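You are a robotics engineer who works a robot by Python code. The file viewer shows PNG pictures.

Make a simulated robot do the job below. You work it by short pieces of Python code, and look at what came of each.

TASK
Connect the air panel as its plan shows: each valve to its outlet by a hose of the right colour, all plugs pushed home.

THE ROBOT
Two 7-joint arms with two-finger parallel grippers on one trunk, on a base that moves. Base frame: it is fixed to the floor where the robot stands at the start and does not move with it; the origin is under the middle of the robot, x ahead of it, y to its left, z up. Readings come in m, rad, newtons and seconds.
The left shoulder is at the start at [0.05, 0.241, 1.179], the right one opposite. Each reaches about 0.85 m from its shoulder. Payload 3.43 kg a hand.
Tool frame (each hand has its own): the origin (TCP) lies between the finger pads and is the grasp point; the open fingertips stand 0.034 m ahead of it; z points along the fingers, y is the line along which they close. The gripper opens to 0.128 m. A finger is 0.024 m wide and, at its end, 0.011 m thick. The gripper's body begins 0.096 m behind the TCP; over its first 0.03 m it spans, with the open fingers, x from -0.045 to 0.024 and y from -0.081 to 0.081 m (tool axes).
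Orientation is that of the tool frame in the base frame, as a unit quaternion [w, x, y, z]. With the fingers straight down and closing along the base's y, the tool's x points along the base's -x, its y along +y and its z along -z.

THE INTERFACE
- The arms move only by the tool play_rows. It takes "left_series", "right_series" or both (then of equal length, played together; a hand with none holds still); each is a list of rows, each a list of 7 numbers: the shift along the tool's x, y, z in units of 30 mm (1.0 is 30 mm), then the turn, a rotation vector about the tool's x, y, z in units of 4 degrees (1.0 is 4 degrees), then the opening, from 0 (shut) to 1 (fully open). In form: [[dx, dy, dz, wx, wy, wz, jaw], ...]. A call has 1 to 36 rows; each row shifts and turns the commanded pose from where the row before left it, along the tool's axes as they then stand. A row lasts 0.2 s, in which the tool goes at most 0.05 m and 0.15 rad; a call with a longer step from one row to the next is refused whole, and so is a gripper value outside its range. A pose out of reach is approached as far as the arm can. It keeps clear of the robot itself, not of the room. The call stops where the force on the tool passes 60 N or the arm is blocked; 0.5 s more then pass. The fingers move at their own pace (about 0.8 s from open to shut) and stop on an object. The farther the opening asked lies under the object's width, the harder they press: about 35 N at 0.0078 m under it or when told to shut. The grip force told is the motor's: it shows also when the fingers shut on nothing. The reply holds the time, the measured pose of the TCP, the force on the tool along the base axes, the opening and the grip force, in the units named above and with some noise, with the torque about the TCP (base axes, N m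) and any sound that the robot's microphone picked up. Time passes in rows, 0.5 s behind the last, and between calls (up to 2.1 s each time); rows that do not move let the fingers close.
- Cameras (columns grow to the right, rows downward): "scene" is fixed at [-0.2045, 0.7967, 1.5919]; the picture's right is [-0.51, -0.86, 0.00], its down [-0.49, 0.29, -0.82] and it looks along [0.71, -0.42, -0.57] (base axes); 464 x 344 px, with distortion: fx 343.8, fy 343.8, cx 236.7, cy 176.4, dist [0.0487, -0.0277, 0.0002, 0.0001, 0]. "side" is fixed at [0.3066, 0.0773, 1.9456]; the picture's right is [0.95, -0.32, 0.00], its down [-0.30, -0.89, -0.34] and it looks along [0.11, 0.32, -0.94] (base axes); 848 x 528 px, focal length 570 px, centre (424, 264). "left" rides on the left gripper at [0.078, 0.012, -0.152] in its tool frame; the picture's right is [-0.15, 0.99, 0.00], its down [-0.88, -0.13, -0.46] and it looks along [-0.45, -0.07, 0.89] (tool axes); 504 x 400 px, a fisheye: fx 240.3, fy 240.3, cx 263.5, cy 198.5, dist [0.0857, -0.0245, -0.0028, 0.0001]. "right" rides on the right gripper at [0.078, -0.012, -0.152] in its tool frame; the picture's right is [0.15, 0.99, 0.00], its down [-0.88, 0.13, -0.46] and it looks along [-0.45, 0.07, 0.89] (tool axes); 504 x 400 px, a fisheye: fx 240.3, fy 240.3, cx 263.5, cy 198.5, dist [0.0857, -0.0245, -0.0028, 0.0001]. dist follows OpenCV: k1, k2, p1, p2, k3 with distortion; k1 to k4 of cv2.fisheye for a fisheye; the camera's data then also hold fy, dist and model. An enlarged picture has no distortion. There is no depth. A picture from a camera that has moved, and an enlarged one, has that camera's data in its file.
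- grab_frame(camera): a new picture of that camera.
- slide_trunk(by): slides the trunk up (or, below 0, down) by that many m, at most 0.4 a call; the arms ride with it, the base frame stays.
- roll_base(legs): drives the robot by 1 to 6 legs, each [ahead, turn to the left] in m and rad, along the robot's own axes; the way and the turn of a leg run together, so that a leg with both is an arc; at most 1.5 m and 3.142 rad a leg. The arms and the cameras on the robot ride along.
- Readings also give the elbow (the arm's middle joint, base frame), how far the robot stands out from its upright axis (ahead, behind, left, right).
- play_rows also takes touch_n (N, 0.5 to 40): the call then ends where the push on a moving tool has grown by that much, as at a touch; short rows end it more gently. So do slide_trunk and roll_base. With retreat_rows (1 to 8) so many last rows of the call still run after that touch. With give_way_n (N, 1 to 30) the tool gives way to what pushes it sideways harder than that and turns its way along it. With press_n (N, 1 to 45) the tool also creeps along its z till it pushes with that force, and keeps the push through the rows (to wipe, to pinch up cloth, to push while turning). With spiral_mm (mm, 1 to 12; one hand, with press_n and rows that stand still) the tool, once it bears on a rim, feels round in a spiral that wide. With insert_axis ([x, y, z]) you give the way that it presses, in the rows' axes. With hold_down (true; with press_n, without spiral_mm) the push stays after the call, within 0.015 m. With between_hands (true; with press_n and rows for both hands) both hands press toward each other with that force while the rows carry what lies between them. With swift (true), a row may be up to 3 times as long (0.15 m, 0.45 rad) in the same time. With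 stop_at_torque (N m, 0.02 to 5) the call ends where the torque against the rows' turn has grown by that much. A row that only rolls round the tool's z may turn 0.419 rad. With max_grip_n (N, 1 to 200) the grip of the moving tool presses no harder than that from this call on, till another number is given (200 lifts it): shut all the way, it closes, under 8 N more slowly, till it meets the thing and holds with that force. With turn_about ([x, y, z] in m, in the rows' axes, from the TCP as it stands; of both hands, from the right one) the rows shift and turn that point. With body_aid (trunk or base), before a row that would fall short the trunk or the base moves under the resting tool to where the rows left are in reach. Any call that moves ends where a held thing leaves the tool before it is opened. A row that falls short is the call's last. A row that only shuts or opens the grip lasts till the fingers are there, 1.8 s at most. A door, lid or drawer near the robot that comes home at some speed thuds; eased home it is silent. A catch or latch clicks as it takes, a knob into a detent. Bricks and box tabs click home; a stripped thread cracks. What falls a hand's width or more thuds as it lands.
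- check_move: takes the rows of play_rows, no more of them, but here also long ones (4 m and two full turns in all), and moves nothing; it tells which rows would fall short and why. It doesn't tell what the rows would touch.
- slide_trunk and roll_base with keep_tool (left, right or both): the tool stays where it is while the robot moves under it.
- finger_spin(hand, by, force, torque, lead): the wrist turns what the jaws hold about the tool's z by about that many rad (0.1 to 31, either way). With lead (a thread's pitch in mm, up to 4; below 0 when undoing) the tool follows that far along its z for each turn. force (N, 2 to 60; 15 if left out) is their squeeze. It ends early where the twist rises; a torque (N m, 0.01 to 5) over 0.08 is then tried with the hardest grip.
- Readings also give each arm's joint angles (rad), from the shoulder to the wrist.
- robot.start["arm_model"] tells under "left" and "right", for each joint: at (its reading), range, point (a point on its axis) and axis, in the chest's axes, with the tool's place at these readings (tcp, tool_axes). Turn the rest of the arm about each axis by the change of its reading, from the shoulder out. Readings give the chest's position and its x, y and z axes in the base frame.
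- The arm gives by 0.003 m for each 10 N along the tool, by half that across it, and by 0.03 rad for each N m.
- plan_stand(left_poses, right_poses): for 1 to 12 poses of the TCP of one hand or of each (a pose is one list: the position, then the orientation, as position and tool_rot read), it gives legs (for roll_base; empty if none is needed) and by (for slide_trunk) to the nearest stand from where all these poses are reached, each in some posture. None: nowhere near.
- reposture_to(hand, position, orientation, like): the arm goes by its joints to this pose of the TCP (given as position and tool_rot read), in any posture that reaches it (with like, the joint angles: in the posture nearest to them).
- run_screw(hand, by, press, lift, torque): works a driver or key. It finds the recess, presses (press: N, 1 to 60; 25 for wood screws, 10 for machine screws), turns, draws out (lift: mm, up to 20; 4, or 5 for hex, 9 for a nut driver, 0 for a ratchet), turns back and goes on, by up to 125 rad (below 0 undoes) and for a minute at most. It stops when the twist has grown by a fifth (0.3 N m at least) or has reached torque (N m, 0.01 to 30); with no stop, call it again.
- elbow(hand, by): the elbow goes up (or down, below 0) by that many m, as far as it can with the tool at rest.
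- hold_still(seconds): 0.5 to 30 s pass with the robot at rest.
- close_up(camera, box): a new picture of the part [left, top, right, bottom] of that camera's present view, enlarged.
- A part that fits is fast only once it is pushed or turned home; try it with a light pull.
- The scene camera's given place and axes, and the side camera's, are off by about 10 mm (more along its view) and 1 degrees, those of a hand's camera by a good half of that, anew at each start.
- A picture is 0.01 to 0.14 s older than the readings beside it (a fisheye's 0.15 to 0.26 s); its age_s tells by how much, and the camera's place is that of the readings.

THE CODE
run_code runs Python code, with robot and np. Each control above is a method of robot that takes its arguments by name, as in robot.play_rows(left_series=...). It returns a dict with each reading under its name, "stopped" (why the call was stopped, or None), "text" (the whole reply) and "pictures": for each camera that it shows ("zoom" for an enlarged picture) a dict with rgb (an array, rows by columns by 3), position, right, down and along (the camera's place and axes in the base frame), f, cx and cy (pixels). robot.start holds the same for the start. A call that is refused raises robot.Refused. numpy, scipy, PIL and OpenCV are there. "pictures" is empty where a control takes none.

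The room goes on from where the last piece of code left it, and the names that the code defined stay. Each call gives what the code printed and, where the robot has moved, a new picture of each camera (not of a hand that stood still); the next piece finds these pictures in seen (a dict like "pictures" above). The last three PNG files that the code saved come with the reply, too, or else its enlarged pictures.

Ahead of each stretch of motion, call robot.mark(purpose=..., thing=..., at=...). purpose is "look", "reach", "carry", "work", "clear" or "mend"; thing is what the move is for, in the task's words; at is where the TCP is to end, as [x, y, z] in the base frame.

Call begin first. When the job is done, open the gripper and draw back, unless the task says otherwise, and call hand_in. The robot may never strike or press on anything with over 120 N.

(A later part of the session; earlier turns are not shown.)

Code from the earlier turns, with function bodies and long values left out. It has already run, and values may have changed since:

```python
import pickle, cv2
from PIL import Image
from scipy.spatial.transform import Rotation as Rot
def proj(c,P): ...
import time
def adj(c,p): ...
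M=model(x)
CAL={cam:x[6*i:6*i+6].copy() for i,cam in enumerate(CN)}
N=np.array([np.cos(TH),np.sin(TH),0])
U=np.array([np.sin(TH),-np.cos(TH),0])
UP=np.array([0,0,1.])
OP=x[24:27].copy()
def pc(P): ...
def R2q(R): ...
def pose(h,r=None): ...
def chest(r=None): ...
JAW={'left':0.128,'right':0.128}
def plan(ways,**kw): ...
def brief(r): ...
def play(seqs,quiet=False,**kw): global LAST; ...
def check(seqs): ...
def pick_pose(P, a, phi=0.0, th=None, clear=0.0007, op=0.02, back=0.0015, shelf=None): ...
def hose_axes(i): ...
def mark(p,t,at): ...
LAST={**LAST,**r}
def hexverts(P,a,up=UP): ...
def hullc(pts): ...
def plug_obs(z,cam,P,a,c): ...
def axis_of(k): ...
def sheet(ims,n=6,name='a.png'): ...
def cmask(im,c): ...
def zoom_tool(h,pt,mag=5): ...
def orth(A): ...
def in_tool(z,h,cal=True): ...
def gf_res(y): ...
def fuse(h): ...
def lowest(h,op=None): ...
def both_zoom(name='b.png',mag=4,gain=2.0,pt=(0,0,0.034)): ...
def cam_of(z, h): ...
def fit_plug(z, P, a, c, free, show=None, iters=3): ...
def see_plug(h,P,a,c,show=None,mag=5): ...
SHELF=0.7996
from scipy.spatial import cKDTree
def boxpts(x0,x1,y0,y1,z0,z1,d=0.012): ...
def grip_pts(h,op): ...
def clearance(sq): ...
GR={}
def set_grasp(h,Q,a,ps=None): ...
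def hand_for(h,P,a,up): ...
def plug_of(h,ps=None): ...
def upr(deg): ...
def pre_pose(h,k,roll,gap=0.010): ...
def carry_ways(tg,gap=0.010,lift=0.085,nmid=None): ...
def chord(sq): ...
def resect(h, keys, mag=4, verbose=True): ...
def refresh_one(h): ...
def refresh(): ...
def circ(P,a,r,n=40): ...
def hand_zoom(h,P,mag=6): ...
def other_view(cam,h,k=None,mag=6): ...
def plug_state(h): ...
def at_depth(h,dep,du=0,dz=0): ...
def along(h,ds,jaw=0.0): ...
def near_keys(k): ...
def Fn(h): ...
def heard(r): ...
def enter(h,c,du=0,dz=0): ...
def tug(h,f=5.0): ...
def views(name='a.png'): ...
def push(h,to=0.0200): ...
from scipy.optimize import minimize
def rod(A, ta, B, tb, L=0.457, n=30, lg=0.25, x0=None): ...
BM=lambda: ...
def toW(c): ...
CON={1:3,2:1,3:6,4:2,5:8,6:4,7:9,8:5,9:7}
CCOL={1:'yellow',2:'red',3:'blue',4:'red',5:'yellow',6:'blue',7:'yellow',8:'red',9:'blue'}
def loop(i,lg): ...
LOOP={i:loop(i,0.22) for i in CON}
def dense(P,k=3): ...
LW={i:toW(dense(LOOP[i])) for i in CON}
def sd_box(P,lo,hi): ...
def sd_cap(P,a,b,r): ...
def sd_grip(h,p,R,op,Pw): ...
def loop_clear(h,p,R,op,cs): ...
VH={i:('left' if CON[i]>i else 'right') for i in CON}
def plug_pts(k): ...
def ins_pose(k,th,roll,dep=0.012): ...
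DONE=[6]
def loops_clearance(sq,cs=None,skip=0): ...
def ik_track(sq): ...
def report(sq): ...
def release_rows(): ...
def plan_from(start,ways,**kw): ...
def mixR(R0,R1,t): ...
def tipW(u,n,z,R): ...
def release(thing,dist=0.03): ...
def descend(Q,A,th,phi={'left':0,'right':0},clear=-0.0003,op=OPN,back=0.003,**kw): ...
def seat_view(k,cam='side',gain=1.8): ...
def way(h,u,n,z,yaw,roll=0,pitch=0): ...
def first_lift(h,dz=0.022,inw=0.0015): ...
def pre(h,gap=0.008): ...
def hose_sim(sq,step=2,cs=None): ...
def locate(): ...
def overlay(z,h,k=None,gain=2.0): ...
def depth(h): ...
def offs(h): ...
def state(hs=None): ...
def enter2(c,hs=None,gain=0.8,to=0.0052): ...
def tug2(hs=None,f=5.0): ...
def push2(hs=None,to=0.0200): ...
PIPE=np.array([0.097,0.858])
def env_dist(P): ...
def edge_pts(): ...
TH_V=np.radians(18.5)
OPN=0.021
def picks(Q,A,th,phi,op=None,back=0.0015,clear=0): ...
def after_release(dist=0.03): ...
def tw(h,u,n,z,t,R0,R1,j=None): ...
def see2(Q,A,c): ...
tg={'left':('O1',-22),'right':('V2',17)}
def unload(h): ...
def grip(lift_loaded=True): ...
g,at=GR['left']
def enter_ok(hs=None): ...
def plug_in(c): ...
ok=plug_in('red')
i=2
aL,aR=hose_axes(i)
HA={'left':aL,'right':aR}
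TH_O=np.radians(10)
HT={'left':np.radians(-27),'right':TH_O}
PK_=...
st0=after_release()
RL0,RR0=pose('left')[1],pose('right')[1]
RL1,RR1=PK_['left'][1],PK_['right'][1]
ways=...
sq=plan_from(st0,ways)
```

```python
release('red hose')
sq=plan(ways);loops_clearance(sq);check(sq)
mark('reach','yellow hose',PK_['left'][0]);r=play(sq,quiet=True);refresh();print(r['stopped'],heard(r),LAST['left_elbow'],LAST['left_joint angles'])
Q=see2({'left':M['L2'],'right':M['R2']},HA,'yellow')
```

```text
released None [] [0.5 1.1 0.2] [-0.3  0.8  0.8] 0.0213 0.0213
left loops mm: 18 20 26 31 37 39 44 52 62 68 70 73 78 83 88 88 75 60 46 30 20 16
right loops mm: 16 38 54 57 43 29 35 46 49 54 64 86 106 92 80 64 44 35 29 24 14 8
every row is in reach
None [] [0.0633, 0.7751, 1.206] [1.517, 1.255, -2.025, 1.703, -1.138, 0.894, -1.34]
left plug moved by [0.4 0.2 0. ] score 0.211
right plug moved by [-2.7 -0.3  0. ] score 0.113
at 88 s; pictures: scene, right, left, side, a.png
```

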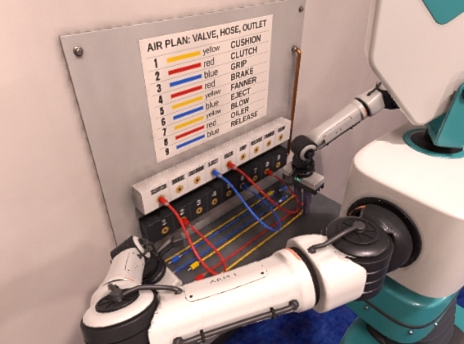

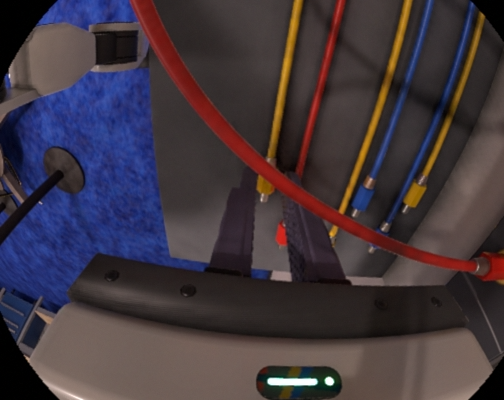

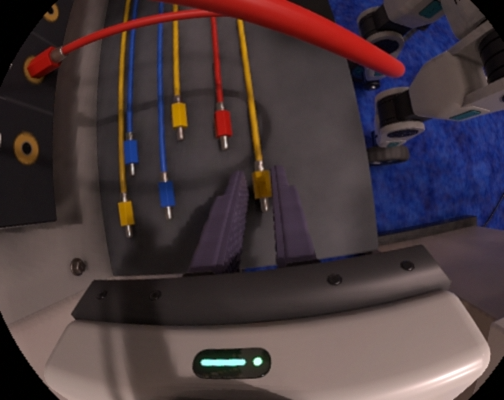

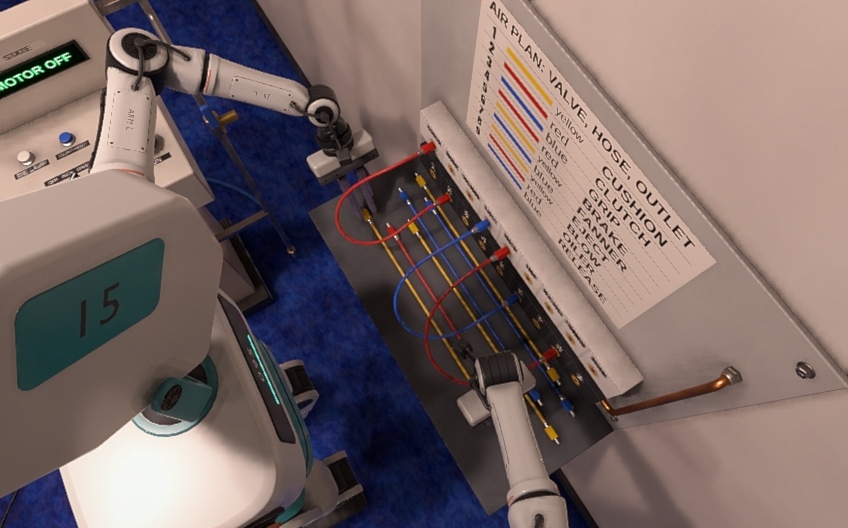

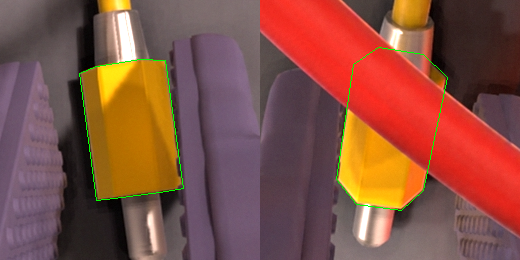

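```python
def loops_view(name='b.png'):
    outs=[]
    for cam,box in(('side',[300,120,640,470]),('scene',[120,130,350,320])):
        z=adj(robot.close_up(camera=cam,box=box)['pictures']['zoom'],CAL[cam]);k=700/z['rgb'].shape[0];im=cv2.resize(z['rgb'],None,fx=k,fy=k,interpolation=cv2.INTER_CUBIC)
        for c in DONE: cv2.polylines(im,[np.int32(proj(z,toW(LOOP[c]))*k)],False,(0,255,0),1)
        outs.append(im[:,130:-130] if cam=='side' else im)
    Image.fromarray(np.hstack(outs)).save(name)
loops_view()
def blend(Q,Mk,w=0.35): return Mk+U*((Q-Mk)@U)*w+N*((Q-Mk)@N)
def descend(Q,A,th,phi={'left':0,'right':0},clear=-0.002,op=None,back={'left':0.002,'right':0.002},**kw):
    ways={};op=op or OPN
    for h in Q:
        p,R=pick_pose(Q[h],A[h],th=th[h],phi=np.radians(phi[h]),op=op,back=back[h],shelf=SHELF,clear=clear[h] if isinstance(clear,dict) else clear)
        z0=pose(h)[0][2]-p[2];ways[h]=[(p+UP*z0*0.72,R,op),(p,R,op)]
    sq=plan(ways,v=0.005,ease=1.5);r=play(sq,quiet=True,**kw);refresh()
    for h in Q: print(h,'lowest mm over shelf %.1f'%((lowest(h)-SHELF)*1000),'F',np.round(Fn(h),1))
    print(r['stopped'],heard(r))
descend({'left':blend(Q['left'],M['L2'],1),'right':blend(Q['right'],M['R2'])},HA,HT,back={'left':0.004,'right':0.002},clear={'left':-0.001,'right':-0.0025})
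Q=see2({'left':M['L2'],'right':M['R2']},HA,'yellow')
for h in Q: set_grasp(h,Q[h],HA[h])
```

```text
left lowest mm over shelf -0.9 F [-0.6  0.2  1.7]
right lowest mm over shelf 0.7 F [ 0.3 -0.2  2.6]
None []
left plug moved by [ 1.8 -0.4  0. ] score 0.178
right plug moved by [-0.2  0.   0. ] score 0.088
left plug in tool mm [-1.7372  0.5761 30.1141] axis [-0.8906  0.0009 -0.4548] lean -27.052092302374806
right plug in tool mm [-2.6182  0.4952 29.9268] axis [-0.9854 -0.0022  0.1704] lean 9.81398927105249
at 89 s; pictures: scene, right, left, side, b.png, a.png
```

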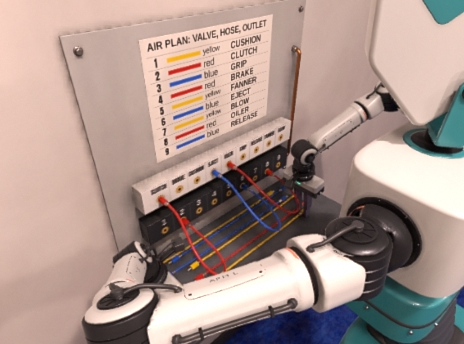

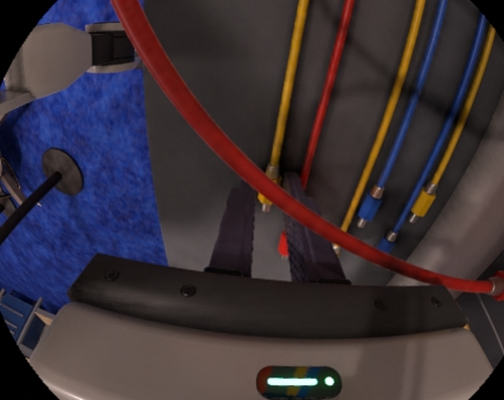

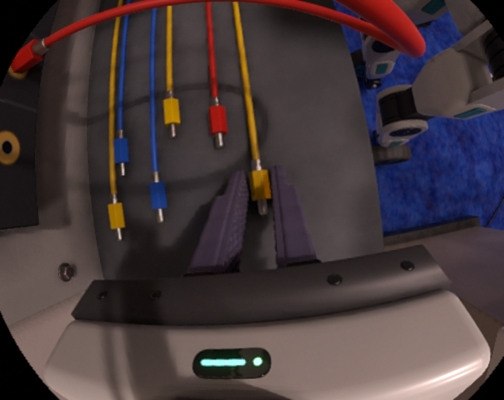

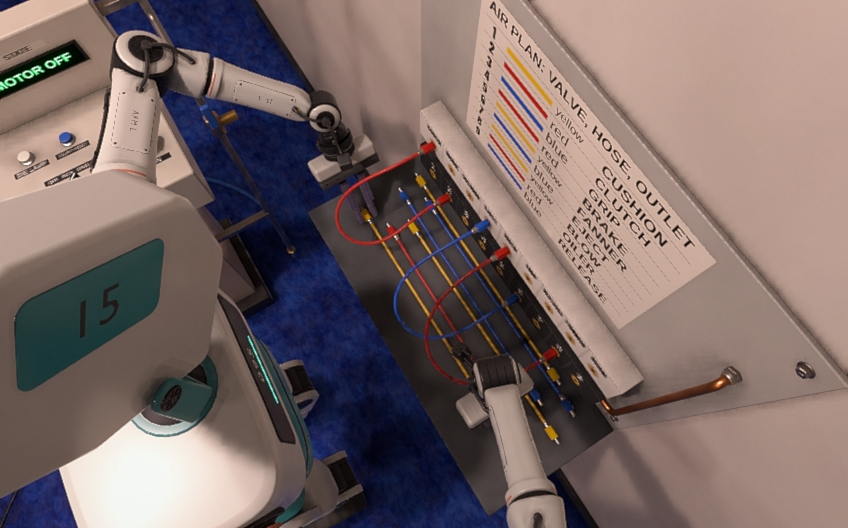

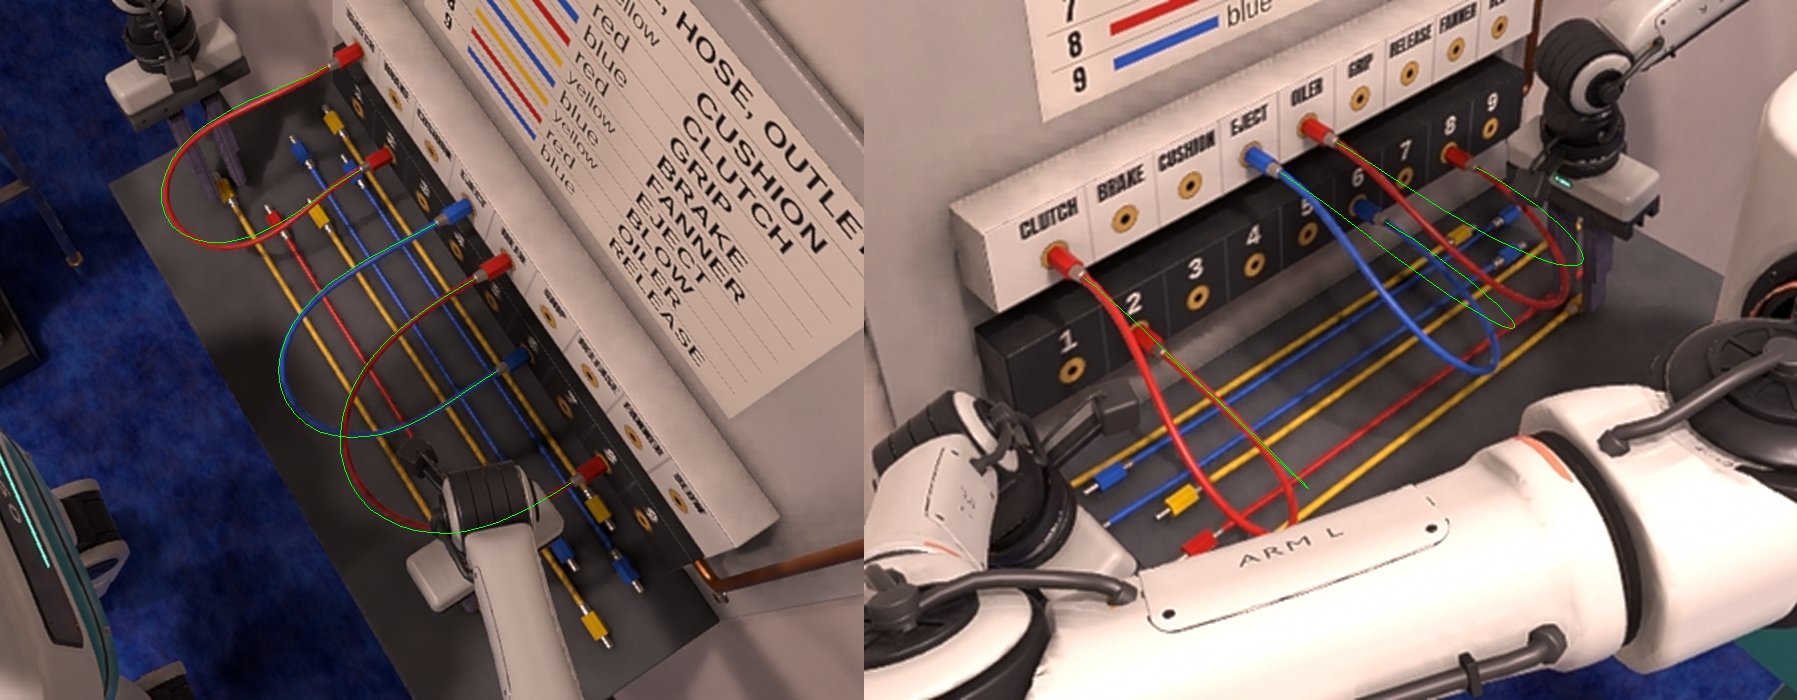

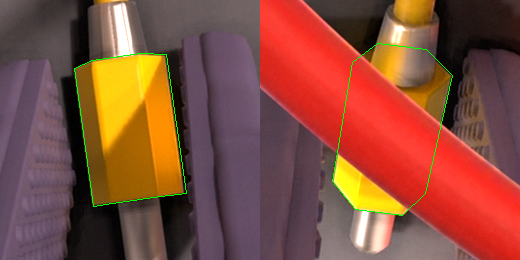

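```python
def rod(A,ta,B,tb,L=0.457,n=30,lg=0.25,x0=None,m=0.0):
    h=L/n
    if x0 is None:
        t=np.linspace(0,1,n+1)[:,None];k=L*0.62
        x0=(1-t)**3*A+3*(1-t)**2*t*(A+ta*k)+3*(1-t)*t*t*(B+tb*k)+t**3*B
        s=np.r_[0,np.cumsum(np.linalg.norm(np.diff(x0,axis=0),axis=1))];x0=np.array([np.interp(np.linspace(0,s[-1],n+1),s,x0[:,i]) for i in range(3)]).T
    ks=3e6*h/0.015;rf=(B-A)/np.linalg.norm(B-A)
    def f(v):
        P=np.vstack([A,v.reshape(-1,3)*1e-3,B]);e=np.diff(P,axis=0);l=np.linalg.norm(e,axis=1)[:,None];T=np.vstack([ta,e/l,-tb])
        wv=np.ones((n+1,1));wv[0]=wv[-1]=2;d=np.diff(T,axis=0)
        E=0.5*(wv*d*d).sum()/h+0.5*ks*((l-h)**2).sum()+P[:,2].sum()*h/lg**3
        gT=(wv*d)[:-1]/h-(wv*d)[1:]/h
        if m:
            cr=np.cross(T[:-1],T[1:]);dt=(T[:-1]*T[1:]).sum(1)
            E+=m*2*np.arctan2(cr@rf,1+T[:-1]@rf+T[1:]@rf+dt).sum();kb=cr/(1+dt)[:,None];gT=gT-m*(kb[:-1]+kb[1:])
        t_=T[1:-1];ge=(gT-t_*(gT*t_).sum(1,keepdims=True))/l+ks*(l-h)*t_
        g=ge[:-1]-ge[1:];g[:,2]+=h/lg**3
        return E,g.ravel()*1e-3
    v0=x0[1:-1].ravel()*1e3
    if m and not hasattr(rod,'ok'):
        d=np.random.default_rng(0).normal(size=v0.shape)*1e-4;print('grad check',(f(v0+d)[0]-f(v0-d)[0])/2,f(v0)[1]@d);rod.ok=1
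    r=minimize(f,v0,jac=True,method='L-BFGS-B',options=dict(maxiter=3000,maxfun=8000,ftol=1e-13,gtol=1e-7))
    return np.vstack([A,r.x.reshape(-1,3)*1e-3,B])
def loop(i,lg,m=0,x0=None):
    d=np.array([0,-1.,0]);return rod(pc(M['V%d'%i])+d*0.034,d,pc(M['O%d'%CON[i]])+d*0.034,d,lg=lg,m=m,x0=x0,n=24)
t=time.time()
zv=[adj(robot.close_up(camera=cam,box=box)['pictures']['zoom'],CAL[cam]) for cam,box in(('side',[300,120,640,470]),('scene',[120,130,350,320]))]
def dts(c): return [cv2.distanceTransform(1-cmask(z['rgb'],c),cv2.DIST_L2,3) for z in zv]
def cost(P,D):
    Wd=toW(dense(P));s=0
    for z,d in zip(zv,D):
        uv=np.float32(proj(z,Wd));s+=np.minimum(cv2.remap(d,uv[None,:,0],uv[None,:,1],1),6).mean()
    return s
FIT={}
for c in DONE:
    D=dts(CCOL[c]);res_=[]
    for lg in(0.135,0.15,0.165):
        x0=None
        for m in(-4,-2,0,2,4):
            x0=loop(c,lg,m,x0);res_.append((round(float(cost(x0,D)),2),lg,m,x0))
    res_.sort(key=lambda t:t[0]);print(c,[t[:3] for t in res_[:5]],res_[0][3][12]);FIT[c]=res_[0]
print(time.time()-t)
for c in FIT: LOOP[c]=FIT[c][3]
loops_view()
```

```text
grad check 0.00021131419045872235 0.00021131419026134736
6 [(0.48, 0.15, 2), (0.49, 0.15, 4), (1.24, 0.15, 0), (1.77, 0.135, 0), (1.91, 0.165, 0)] [-0.0248 -0.2095  0.0084]
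8 [(1.92, 0.15, 2), (1.97, 0.15, 4), (2.2, 0.15, 0), (2.68, 0.15, -2), (2.74, 0.135, 0)] [ 0.0702 -0.1989  0.0075]
2 [(1.1, 0.15, 4), (1.67, 0.135, 2), (1.77, 0.165, -2), (1.92, 0.165, 0), (2.03, 0.15, 2)] [-0.2384 -0.2154  0.0113]
40.74193787574768
at 89 s; pictures: b.png
```

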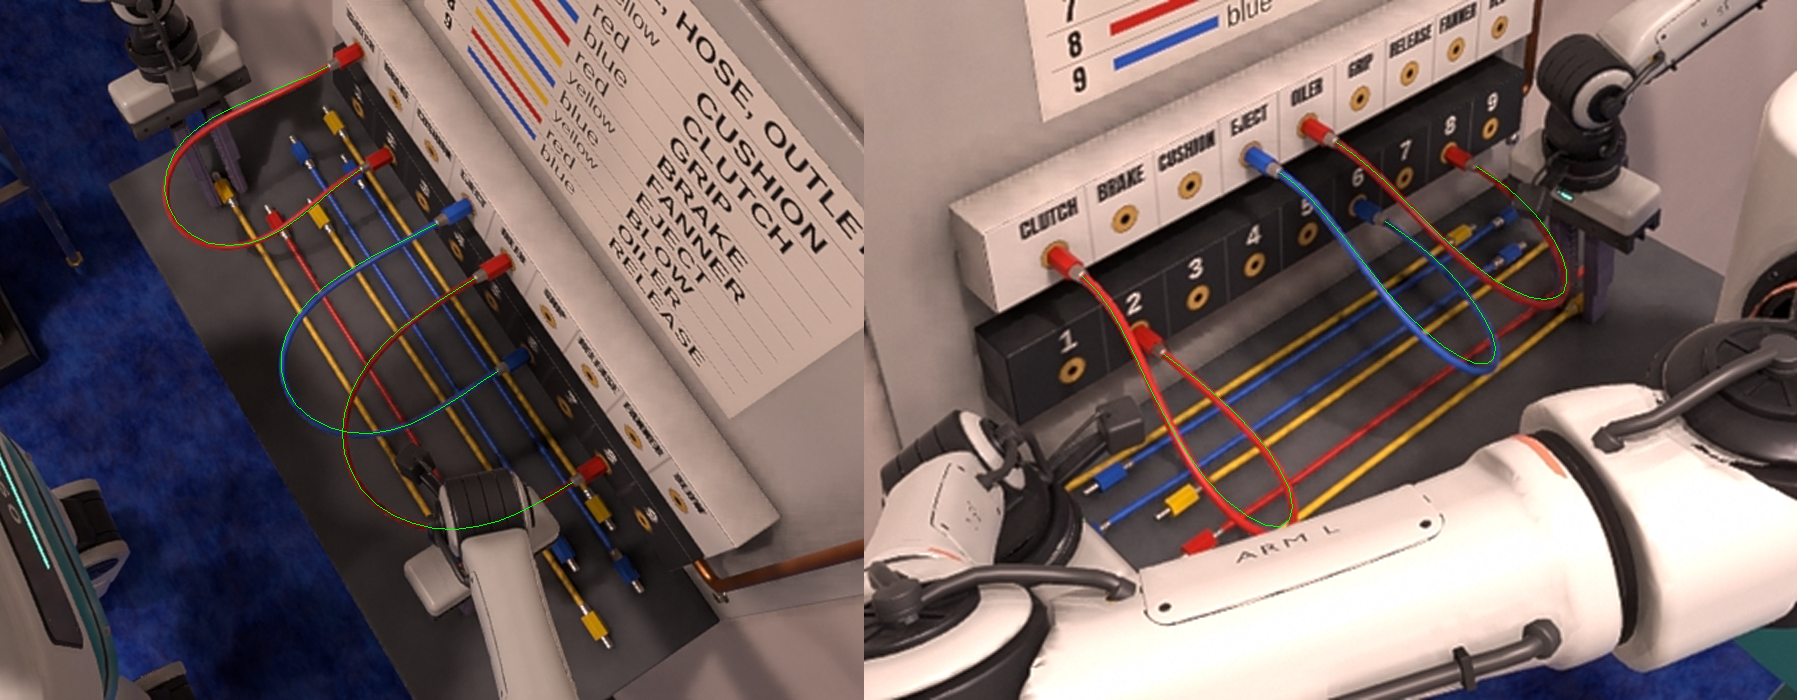

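```python
LG=0.147
for c in CON: LOOP[c]=loop(c,LG,3 if VH[c]=='right' else -3)
def set_LW():
    for i in CON: LW[i]=np.vstack([toW(dense(LOOP[i],4)),plug_pts('V%d'%i),plug_pts('O%d'%CON[i])])
set_LW();print({c:np.round(LOOP[c][12],3) for c in CON})
import inspect
def hose_sim(sq,step=2,cs=None,first=2):
    cs=DONE if cs is None else cs;x0=None;o=[];n=len(sq['left'])
    for i in sorted(set(list(range(first,n,step))+[n-1])):
        (P1,a1),(P2,a2)=plug_of('left',sq['left'][i][:2]),plug_of('right',sq['right'][i][:2])
        A_,B_=pc(P1-a1*.022),pc(P2-a2*.022);t1,t2=-a1@BM(),-a2@BM();t=np.linspace(0,1,25)[:,None]
        x0=A_*(1-t)+B_*t+np.sin(np.pi*t)**2*np.array([0,-0.02,-0.005]) if x0 is None else x0+(A_-x0[0])*(1-t)+(B_-x0[-1])*t
        x0=rod(A_,t1,B_,t2,n=24,lg=LG,x0=x0);D=toW(dense(x0));best=(9,0,0)
        for c in cs:
            d,j=cKDTree(LW[c]).query(D);m=d.argmin()
            if d[m]<best[0]: best=(d[m],c,(D[m]-LW[c][j[m]])@BM())
        o.append('%d: low %d front %d near C%d %d %s'%(i,(D[:,2].min()-SHELF)*1000,x0[:,1].min()*1000,best[1],best[0]*1000,np.round(best[2]*1000).astype(int)))
    print('\n'.join(o))
ZP=M['L2'][2]-OP[2]
set_grasp('right',Q['right']+aR*0.0012,aR);set_grasp('left',Q['left'],aL)
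def ax(h,yaw): s=-1 if h=='left' else 1;b=np.radians(yaw);return s*U*np.cos(b)+N*np.sin(b)
for yaw in(10,15,20):
  for uu,nn in((-0.325,-0.21),(-0.33,-0.22),(-0.34,-0.22)):
    print(yaw,uu,nn,[(phi,round(loop_clear('left',*pick_pose(toW([uu,nn,ZP]),ax('left',yaw),th=TH_V,phi=np.radians(phi),op=OPN,back=0.002,shelf=SHELF),OPN,DONE)[0]*1000)) for phi in(0,5,10)])
```

```text
{1: array([-0.154, -0.208,  0.003]), 2: array([-0.238, -0.216,  0.012]), 3: array([-0.009, -0.197,  0.003]), 4: array([-0.146, -0.208,  0.003]), 5: array([ 0.111, -0.197,  0.003]), 6: array([-0.026, -0.208,  0.003]), 7: array([ 0.206, -0.208,  0.003]), 8: array([ 0.069, -0.197,  0.003]), 9: array([ 0.154, -0.208,  0.003])}
right plug in tool mm [-3.8006  0.4926 30.1314] axis [-0.9854 -0.0022  0.1704] lean 9.81398927105249
left plug in tool mm [-1.7372  0.5761 30.1141] axis [-0.8906  0.0009 -0.4548] lean -27.052092302374806
10 -0.325 -0.21 [(0, -25), (5, -26), (10, -19)]
10 -0.33 -0.22 [(0, -24), (5, -20), (10, -12)]
10 -0.34 -0.22 [(0, -17), (5, -13), (10, -5)]
15 -0.325 -0.21 [(0, -27), (5, -25), (10, -17)]
15 -0.33 -0.22 [(0, -25), (5, -18), (10, -10)]
15 -0.34 -0.22 [(0, -19), (5, -13), (10, -5)]
20 -0.325 -0.21 [(0, -27), (5, -24), (10, -15)]
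20 -0.33 -0.22 [(0, -25), (5, -16), (10, -7)]
20 -0.34 -0.22 [(0, -19), (5, -11), (10, -1)]
at 89 s; pictures: none, as the robot has not moved
```

```python
LAND={'left':(-0.334,-0.224),'right':(0.165,-0.230)}
def drag_ways(LAND,lift=0.012,slack=0.001):
    P={h:plug_of(h) for h in LAND};T={h:toW([*LAND[h],ZP]) for h in LAND}
    e=T['right']-T['left'];e/=np.linalg.norm(e);L0=np.linalg.norm(P['right'][0]-P['left'][0])-slack
    T['right']=T['left']+e*L0;ways={}
    for h,s in(('left',-1),('right',1)):
        p,R=pose(h);a0=P[h][1].copy();a0[2]=0;a0/=np.linalg.norm(a0);Rz=Rot.from_rotvec(UP*np.arcsin(np.cross(a0,s*e)[2])).as_matrix();R1=Rz@R
        p1=T[h]-R1@GR[h][0];p1[2]=p[2];d=p1-p;du=U*(d@U);dn=N*(d@N)
        ways[h]=[(p+UP*lift*0.8+dn*0.12,R,0.0),(p+UP*lift+dn*0.6+du*0.5,mixR(R,R1,.6),0.0),(p1+UP*lift*0.6-dn*0.03,R1,0.0),(p1+UP*0.0008,R1,0.0)]
    return ways,T,e
ways,T,e=drag_ways(LAND)
sq=plan(ways,v=0.022,w=0.1);clearance(sq);loops_clearance(sq);ik_track(sq);check(sq)
def swing(h,P,a,th0,th1,phi0,phi1,b0,b1,n=None,op=None,hover=0.002,end=0.002):
    op=op or OPN;n=n or int(np.ceil(abs(th1-th0)/0.115))+2;k=np.arange(n)+0.5;sp=np.minimum(1,np.minimum(k,n-k)/2);pr=np.cumsum(sp)/sp.sum()
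    return [pick_pose(P,a,th=th0+(th1-th0)*t,phi=np.radians(phi0+(phi1-phi0)*min(1,t*1.5)),op=op,back=b0+(b1-b0)*t,shelf=SHELF,clear=hover+(end-hover)*t**3)+(op,) for t in pr]
sw={'left':swing('left',T['left'],-e,HT['left'],TH_V,0,8,0.004,0.002)}
loops_clearance(sw);ik_track(sw)
```

```text
left min clearance mm finger-panel, finger-shelf, body: [119.7   1.4  80.6] rows [0 7 0]
right min clearance mm finger-panel, finger-shelf, body: [119.4   3.1  77.9] rows [0 7 0]
hand-hand mm 338 row 6 of 8
left loops mm: 1(2cam) 8 19 31 44 58 66 65
right loops mm: 9 15 14 13 13 15 19 15
left min joint margin 0.63 end q [ 1.06  1.53 -1.64  1.85 -1.21  0.9  -1.48]
right min joint margin 0.51 end q [ 1.41  0.51 -1.92  2.   -1.9   1.42 -0.04]
every row is in reach
left loops mm: 61 51 41 37 35 22 3(2body) -8(2body) -12(2body)
left min joint margin 0.23 end q [ 1.11  1.19 -1.7   2.27 -2.31  1.53 -0.29]
at 89 s; pictures: scene, side
```

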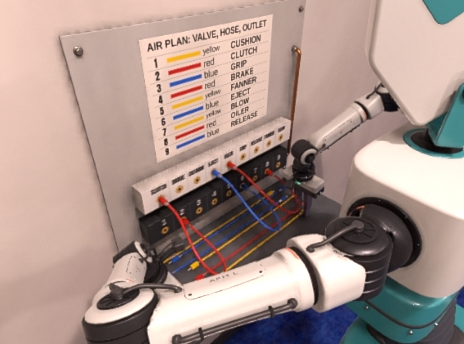

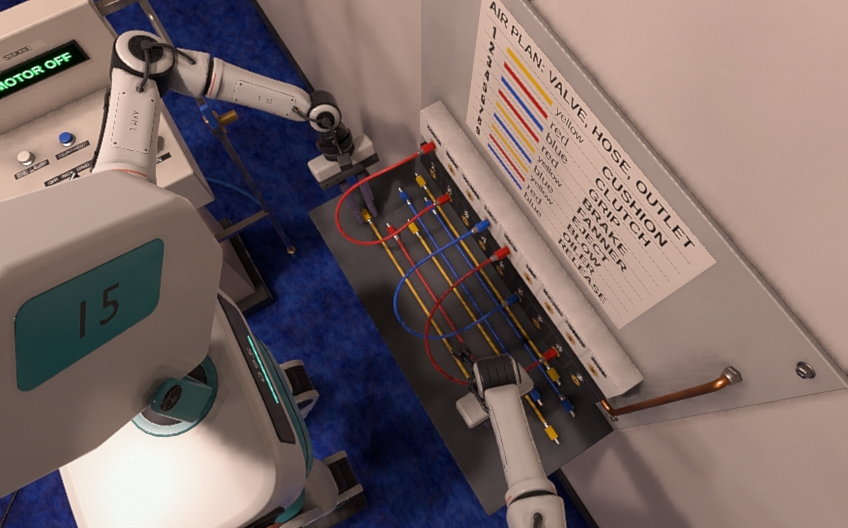

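```python
def pipe_gap(p,R,zs=(1.22,1.18,1.14,1.10,1.06)):
    cp,cR=chest();S=cp+cR@np.array([0.05,0.2411,0]);Wr=p-R[:,2]*0.236;d=np.linalg.norm(Wr-S);a=(Wr-S)/d;l1,l2=0.3107,0.3006
    x_=(l1*l1-l2*l2+d*d)/(2*d);r_=np.sqrt(l1*l1-x_*x_);b1=np.cross(UP,a);b1/=np.linalg.norm(b1);b2=np.cross(a,b1);o=[]
    an=np.linspace(-1.5,1.2,200);E=S+a*x_+r_*(np.cos(an)[:,None]*b1+np.sin(an)[:,None]*b2)
    for z in zs:
        e=E[np.abs(E[:,2]-z).argmin()];t=np.linspace(0,1,30)[:,None];F=e+(Wr-e)*t
        o.append('z%.2f el(%.2f,%.2f) %d/%d'%(e[2],e[0],e[1],np.linalg.norm(e[:2]-PIPE)*1000,np.linalg.norm(F[5:,:2]-PIPE,axis=1).min()*1000))
    return ' | '.join(o)
print('now',pipe_gap(*pose('left')),LAST['left_elbow'])
for uu in(-0.334,-0.31,-0.28,-0.25):
    for th in(-27,-40):
        print(uu,th,pipe_gap(*pick_pose(toW([uu,-0.224,ZP]),-U,th=np.radians(th),shelf=SHELF)))
z=adj(robot.close_up(camera='side',box=[80,0,320,150])['pictures']['zoom'],CAL['side']);im=z['rgb'].copy()
for hh in np.arange(0.9,1.31,0.1):
    uv=proj(z,np.r_[PIPE,hh])[0];cv2.circle(im,tuple(np.int32(uv)),3,(0,255,0),-1);cv2.putText(im,'%.1f'%hh,tuple(np.int32(uv)+5),0,0.5,(0,255,0),1)
cv2.polylines(im,[np.int32(proj(z,circ(np.array(LAST['left_elbow']),UP,0.05)))],True,(255,0,255),1)
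Image.fromarray(im).save('a.png')
```

```text
now z1.22 el(0.08,0.78) 83/95 | z1.18 el(0.06,0.78) 88/89 | z1.14 el(0.04,0.77) 103/94 | z1.10 el(0.03,0.76) 120/106 | z1.06 el(0.02,0.74) 140/122 [0.0697, 0.777, 1.2004]
-0.334 -27 z1.22 el(-0.02,0.78) 135/86 | z1.18 el(-0.04,0.78) 158/90 | z1.14 el(-0.06,0.77) 178/96 | z1.10 el(-0.07,0.75) 195/103 | z1.06 el(-0.07,0.73) 211/113
-0.334 -40 z1.22 el(-0.00,0.79) 123/63 | z1.18 el(-0.03,0.78) 152/64 | z1.14 el(-0.05,0.77) 175/67 | z1.10 el(-0.07,0.75) 195/73 | z1.06 el(-0.07,0.73) 211/81
-0.31 -27 z1.22 el(-0.01,0.79) 126/93 | z1.18 el(-0.03,0.78) 150/99 | z1.14 el(-0.05,0.77) 171/106 | z1.10 el(-0.06,0.75) 190/115 | z1.06 el(-0.07,0.73) 207/126
-0.31 -40 z1.22 el(0.00,0.79) 119/74 | z1.18 el(-0.03,0.78) 148/76 | z1.14 el(-0.05,0.77) 172/81 | z1.10 el(-0.07,0.75) 193/88 | z1.06 el(-0.07,0.73) 211/96
-0.28 -27 z1.22 el(0.01,0.79) 113/97 | z1.18 el(-0.02,0.78) 137/106 | z1.14 el(-0.04,0.77) 159/115 | z1.10 el(-0.05,0.76) 180/127 | z1.06 el(-0.06,0.73) 199/139
-0.28 -40 z1.22 el(0.01,0.79) 112/84 | z1.18 el(-0.02,0.78) 140/89 | z1.14 el(-0.04,0.77) 166/96 | z1.10 el(-0.06,0.75) 188/104 | z1.06 el(-0.07,0.73) 208/114
-0.25 -27 z1.22 el(0.03,0.78) 101/97 | z1.18 el(0.00,0.78) 121/107 | z1.14 el(-0.02,0.77) 144/120 | z1.10 el(-0.04,0.76) 165/133 | z1.06 el(-0.05,0.74) 189/149
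-0.25 -40 z1.22 el(0.02,0.78) 103/90 | z1.18 el(-0.01,0.78) 129/97 | z1.14 el(-0.03,0.77) 156/107 | z1.10 el(-0.05,0.76) 180/118 | z1.06 el(-0.06,0.73) 202/130
at 89 s; pictures: a.png
```

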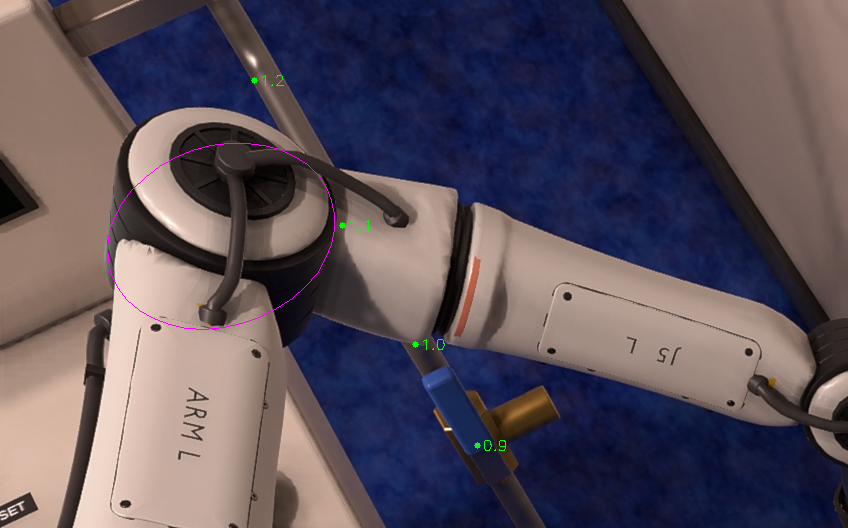

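```python
mark('reach','yellow hose',pose('left')[0])
if grip():
    LAND={'left':(-0.330,-0.224),'right':(0.169,-0.230)}
    ways,T,e=drag_ways(LAND);sq=plan(ways,v=0.022,w=0.1)
    mark('carry','yellow hose, out from under the loops',sq['left'][-1][0]);r=play(sq);refresh();print(LAST['left_elbow'])
    for h in HA: print(h,'lowest %.1f'%((lowest(h)-SHELF)*1000),pc(plug_of(h)[0]))
    views2=np.hstack([overlay(hand_zoom(h,plug_of(h)[0],4),h) for h in('left','right')]);Image.fromarray(views2).save('a.png')
```

```text
grip [(0.0146, 34.6, array([-0.4, -0.7,  3.7])), (0.0142, 35.0, array([ 0.2, -0.1,  2.2]))]
left rows 8 err mm [-0.7  1.   1.2] rot deg [-0.17 -0.19  0.19]
right rows 8 err mm [ 1.1 -0.9 -0. ] rot deg [-0.23  0.03 -0.12]
t 92.5 stopped: None
  left pc [-342.8764 -222.9385  -86.7798] F(u,n,z) [-0.5 -0.7  0. ] T [-0.01, 0.01, 0.05] open 0.0146 grip 34.9 q [ 1.45  1.52 -2.04  1.85 -1.19  0.89 -1.48]
  right pc [ 161.2188 -230.8787  -86.5798] F(u,n,z) [-0.4  0.4  0. ] T [-0.02, -0.01, 0.01] open 0.0142 grip 34.4 q [ 1.58  0.45 -2.11  2.   -1.81  1.25 -0.  ]
  > left joints allow a turn about the tool's z of: [1.396, -4.363]
  > right joints allow a turn about the tool's z of: [3.142, -2.967]
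[-0.0183, 0.7841, 1.2094]
left lowest 0.9 [-0.3309 -0.2231 -0.1146]
right lowest 1.2 [ 0.1693 -0.2307 -0.116 ]
at 92 s; pictures: scene, right, left, side, a.png
```

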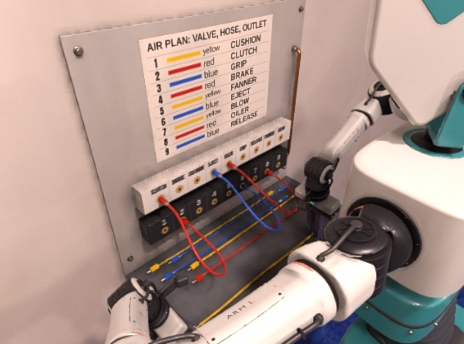

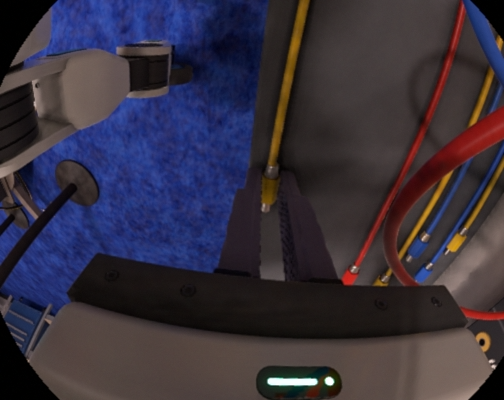

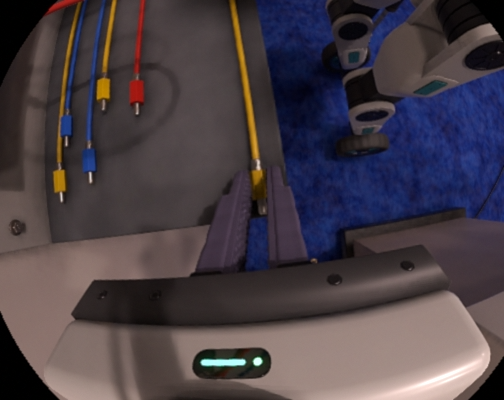

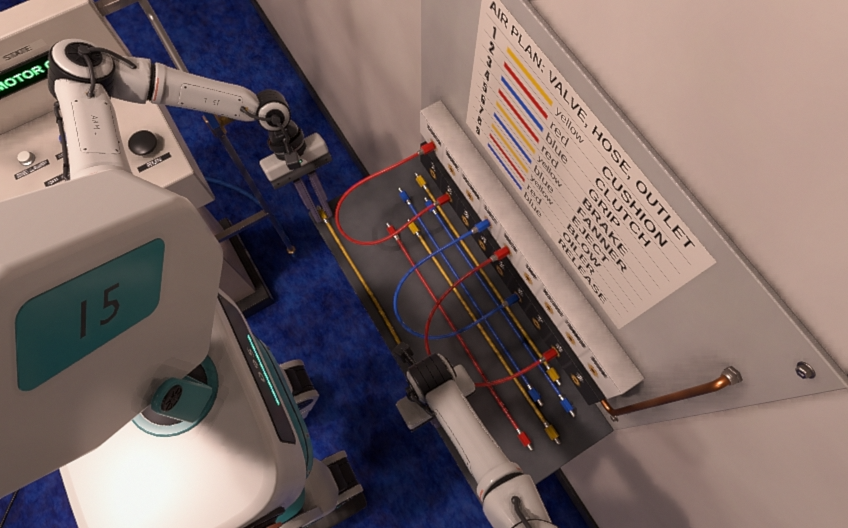

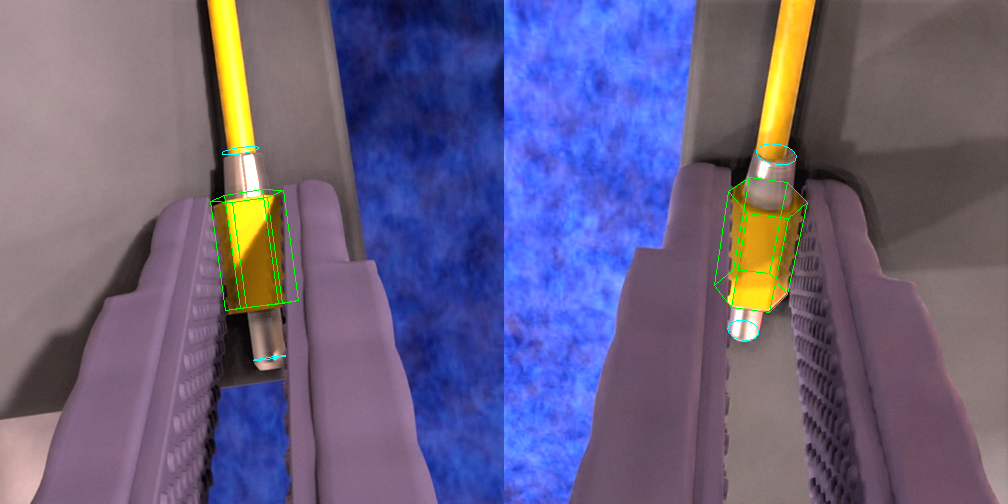

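```python
PLs,aLs=plug_of('left');PLs=PLs+aLs*0.001;PLs[2]=M['L2'][2];aLs=aLs-UP*aLs[2];aLs/=np.linalg.norm(aLs)
p,R=pose('left')
sq={'left':[(p,R,OPN)]+swing('left',PLs,aLs,HT['left'],TH_V,0,7,0.004,0.002,hover=0.003,end=-0.0012)}
mark('reach','yellow hose, left plug',sq['left'][-1][0]);r=play(sq);refresh()
print('lowest %.1f'%((lowest('left')-SHELF)*1000),LAST['left_elbow'])
Ql=see2({'left':PLs},{'left':aLs},'yellow')['left'];set_grasp('left',Ql,aLs)
```

```text
left rows 10 err mm [ 0.5 -1.5  1.6] rot deg [-0.1   0.44 -0.2 ]
t 95.4 stopped: None
  left pc [-318.6776 -228.3744  -84.8798] F(u,n,z) [ 0.1 -0.4  2.2] T [-0.01, 0.05, -0.01] open 0.0215 grip 0.1 q [ 1.46  1.12 -2.1   2.25 -2.24  1.43 -0.2 ]
  right pc [ 161.2881 -230.5868  -86.3798] F(u,n,z) [-0.2 -0.5 -0.7] T [-0.01, 0.04, 0.0] open 0.0142 grip 35.0 q [ 1.58  0.45 -2.11  2.   -1.81  1.25 -0.  ]
  > left joints allow a turn about the tool's z of: [2.967, -3.316]
lowest -0.1 [0.1015, 0.7687, 1.196]
left plug moved by [ 1.5 -1.4  0. ] score 0.157
left plug in tool mm [-1.1386  0.2531 33.3504] axis [-0.9458  0.0046  0.3246] lean 18.944065453197272
at 95 s; pictures: scene, left, side, a.png
```

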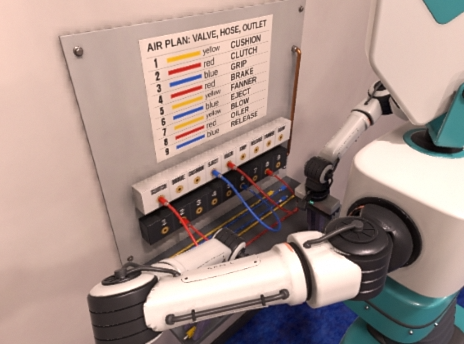

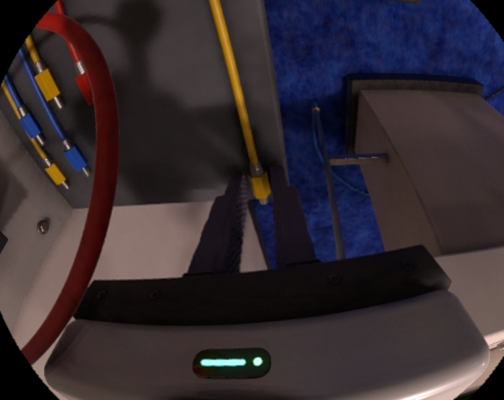

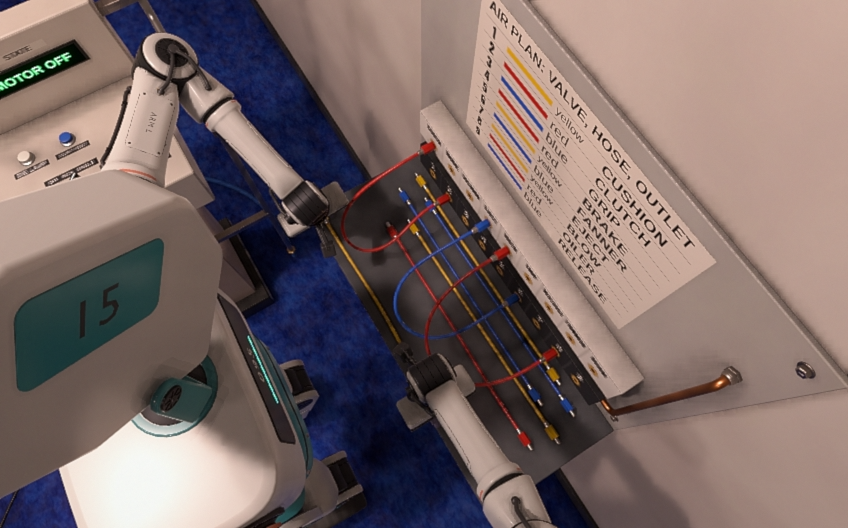

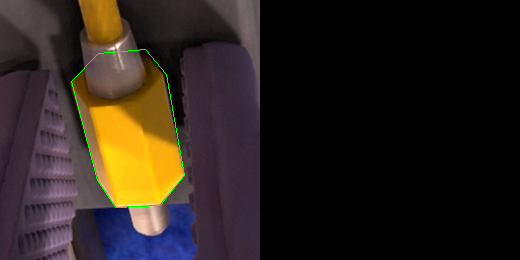

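```python
set_grasp('left',Ql+aLs*0.0014-UP*0.0004,aLs)
tg={'left':('V7',-3),'right':('O9',14)}
def fl(h,dn=-0.012,du=0.0): p,R,j=first_lift(h,0.018);return (p+N*dn+U*du,R,j)
ways={'left':[fl('left'),way('left',-0.305,-0.26,-0.06,18,0),way('left',-0.205,-0.27,0.05,48),way('left',-0.04,-0.225,0.125,78),way('left',0.09,-0.14,0.11,90,-3),way('left',0.12,-0.068,0.008,90,-3),pre('left')],
      'right':[fl('right'),way('right',0.178,-0.25,-0.06,18),way('right',0.215,-0.235,0.04,48),way('right',0.265,-0.175,0.12,78,5),way('right',0.275,-0.10,0.135,88,12),way('right',0.245,-0.06,0.113,90,14),pre('right')]}
sq=plan(ways,v=0.036,w=0.12);report(sq);chord(sq);hose_sim(sq,3)
```

```text
left plug in tool mm [-2.3336  0.3074 34.1804] axis [-0.9458  0.0046  0.3246] lean 18.944065453197272
left min clearance mm finger-panel, finger-shelf, body: [23.9  8.9 33. ] rows [23  0 23]
right min clearance mm finger-panel, finger-shelf, body: [24.4  9.3 18.1] rows [23  0 23]
hand-hand mm 44 row 23 of 24
left loops mm: -15(2body) -10(2body) -5(2body) 7(2body) 27 33 32 39 66 90 98 84 82 85 77 67 60 69 74 76 51 37 34 33
right loops mm: 22 38 45 51 56 64 71 81 95 110 124 137 148 155 157 158 158 158 152 142 130 119 112 110
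left min joint margin -1.00 end q [ 1.65 -0.07 -1.82  1.27 -1.75  1.25 -1.68]
right min joint margin 0.15 end q [ 1.7   0.84 -1.55  1.58 -1.41  1.4  -2.43]
left hand would fall short: row 6, 7, 8 (row 6: joint 4 at its end (1 is at the shoulder); short by 0.022 m and 0.087 rad; another posture of the arm reaches the last pose; with body_aid the robot looks for a place from which the rows are in reach)
slack mm [2, 5, 7, 8, 9, 11, 12, 13, 13, 13, 13, 14, 18, 28, 44, 62, 80, 98, 114, 125, 129, 127, 128, 128]
2: low 7 front -269 near C8 95 [ 13 -67 -67]
5: low 58 front -325 near C2 71 [-26 -60 -29]
8: low 129 front -364 near C2 95 [ 48 -70  43]
11: low 181 front -369 near C6 113 [-38 -87  62]
14: low 196 front -355 near C8 101 [-19 -71  70]
17: low 185 front -316 near C8 90 [ 70 -14  56]
20: low 130 front -275 near C8 33 [13 -6 30]
23: low 99 front -230 near C8 5 [-2  2 -5]
at 95 s; pictures: scene, side
```

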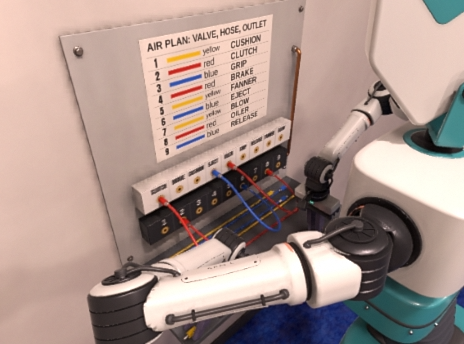

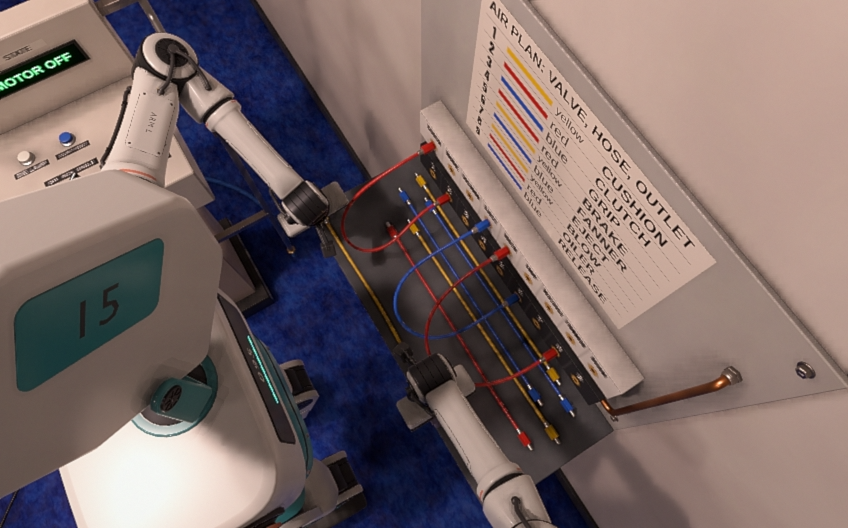

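```python
ways={'left':[fl('left',-0.008),way('left',-0.322,-0.243,-0.05,15,0),way('left',-0.285,-0.215,0.07,34,-6),way('left',-0.165,-0.165,0.14,58,-6),way('left',-0.01,-0.15,0.155,82,-3),way('left',0.10,-0.115,0.10,90,-3),way('left',0.12,-0.066,0.008,90,-3),pre('left')],
      'right':[fl('right',-0.008),way('right',0.168,-0.25,-0.05,15),way('right',0.175,-0.24,0.05,36),way('right',0.22,-0.205,0.12,60,3),way('right',0.265,-0.15,0.14,82,8),way('right',0.265,-0.095,0.135,89,12),way('right',0.243,-0.058,0.113,90,14),pre('right')]}
sq=plan(ways,v=0.036,w=0.12);report(sq);chord(sq);hose_sim(sq,2)
```

```text
left min clearance mm finger-panel, finger-shelf, body: [23.9  9.8 33. ] rows [24  0 24]
right min clearance mm finger-panel, finger-shelf, body: [24.4 10.4 18.1] rows [24  0 24]
hand-hand mm 44 row 24 of 25
left loops mm: -15(2body) -11(2body) -7(2body) 7(2body) 27 23 17 19 31 49 69 91 74 67 70 72 67 60 66 77 77 51 38 34 33
right loops mm: 23 35 43 48 55 57 67 85 104 121 135 146 154 161 165 167 164 160 156 152 142 131 118 111 110
left min joint margin -1.00 end q [ 1.65 -0.07 -1.82  1.27 -1.75  1.25 -1.68]
right min joint margin 0.21 end q [ 1.7   0.84 -1.55  1.58 -1.4   1.4  -2.43]
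left hand would fall short: row 7 (row 7: joint 4 at its end (1 is at the shoulder); short by 0.035 m and 0.087 rad; another posture of the arm reaches the last pose; with body_aid the robot looks for a place from which the rows are in reach)
slack mm [2, 4, 5, 4, 4, 4, 4, 4, 5, 8, 11, 16, 20, 23, 29, 42, 65, 88, 109, 123, 129, 131, 129, 128, 128]
2: low 20 front -262 near C2 84 [-17 -46 -69]
4: low 69 front -288 near C2 55 [-18 -46 -26]
6: low 128 front -300 near C2 35 [-16 -31   9]
8: low 175 front -310 near C2 53 [ 24 -30  37]
10: low 204 front -314 near C2 100 [ 80 -34  50]
12: low 216 front -318 near C6 92 [-46 -39  70]
14: low 221 front -320 near C6 86 [ 21 -43  72]
16: low 213 front -319 near C8 84 [ 16 -43  70]
18: low 190 front -308 near C8 89 [ 74 -14  49]
20: low 154 front -284 near C8 61 [ 23 -12  56]
22: low 107 front -260 near C8 6 [2 0 6]
24: low 99 front -230 near C8 5 [-2  2 -5]
at 95 s; pictures: scene, side
```

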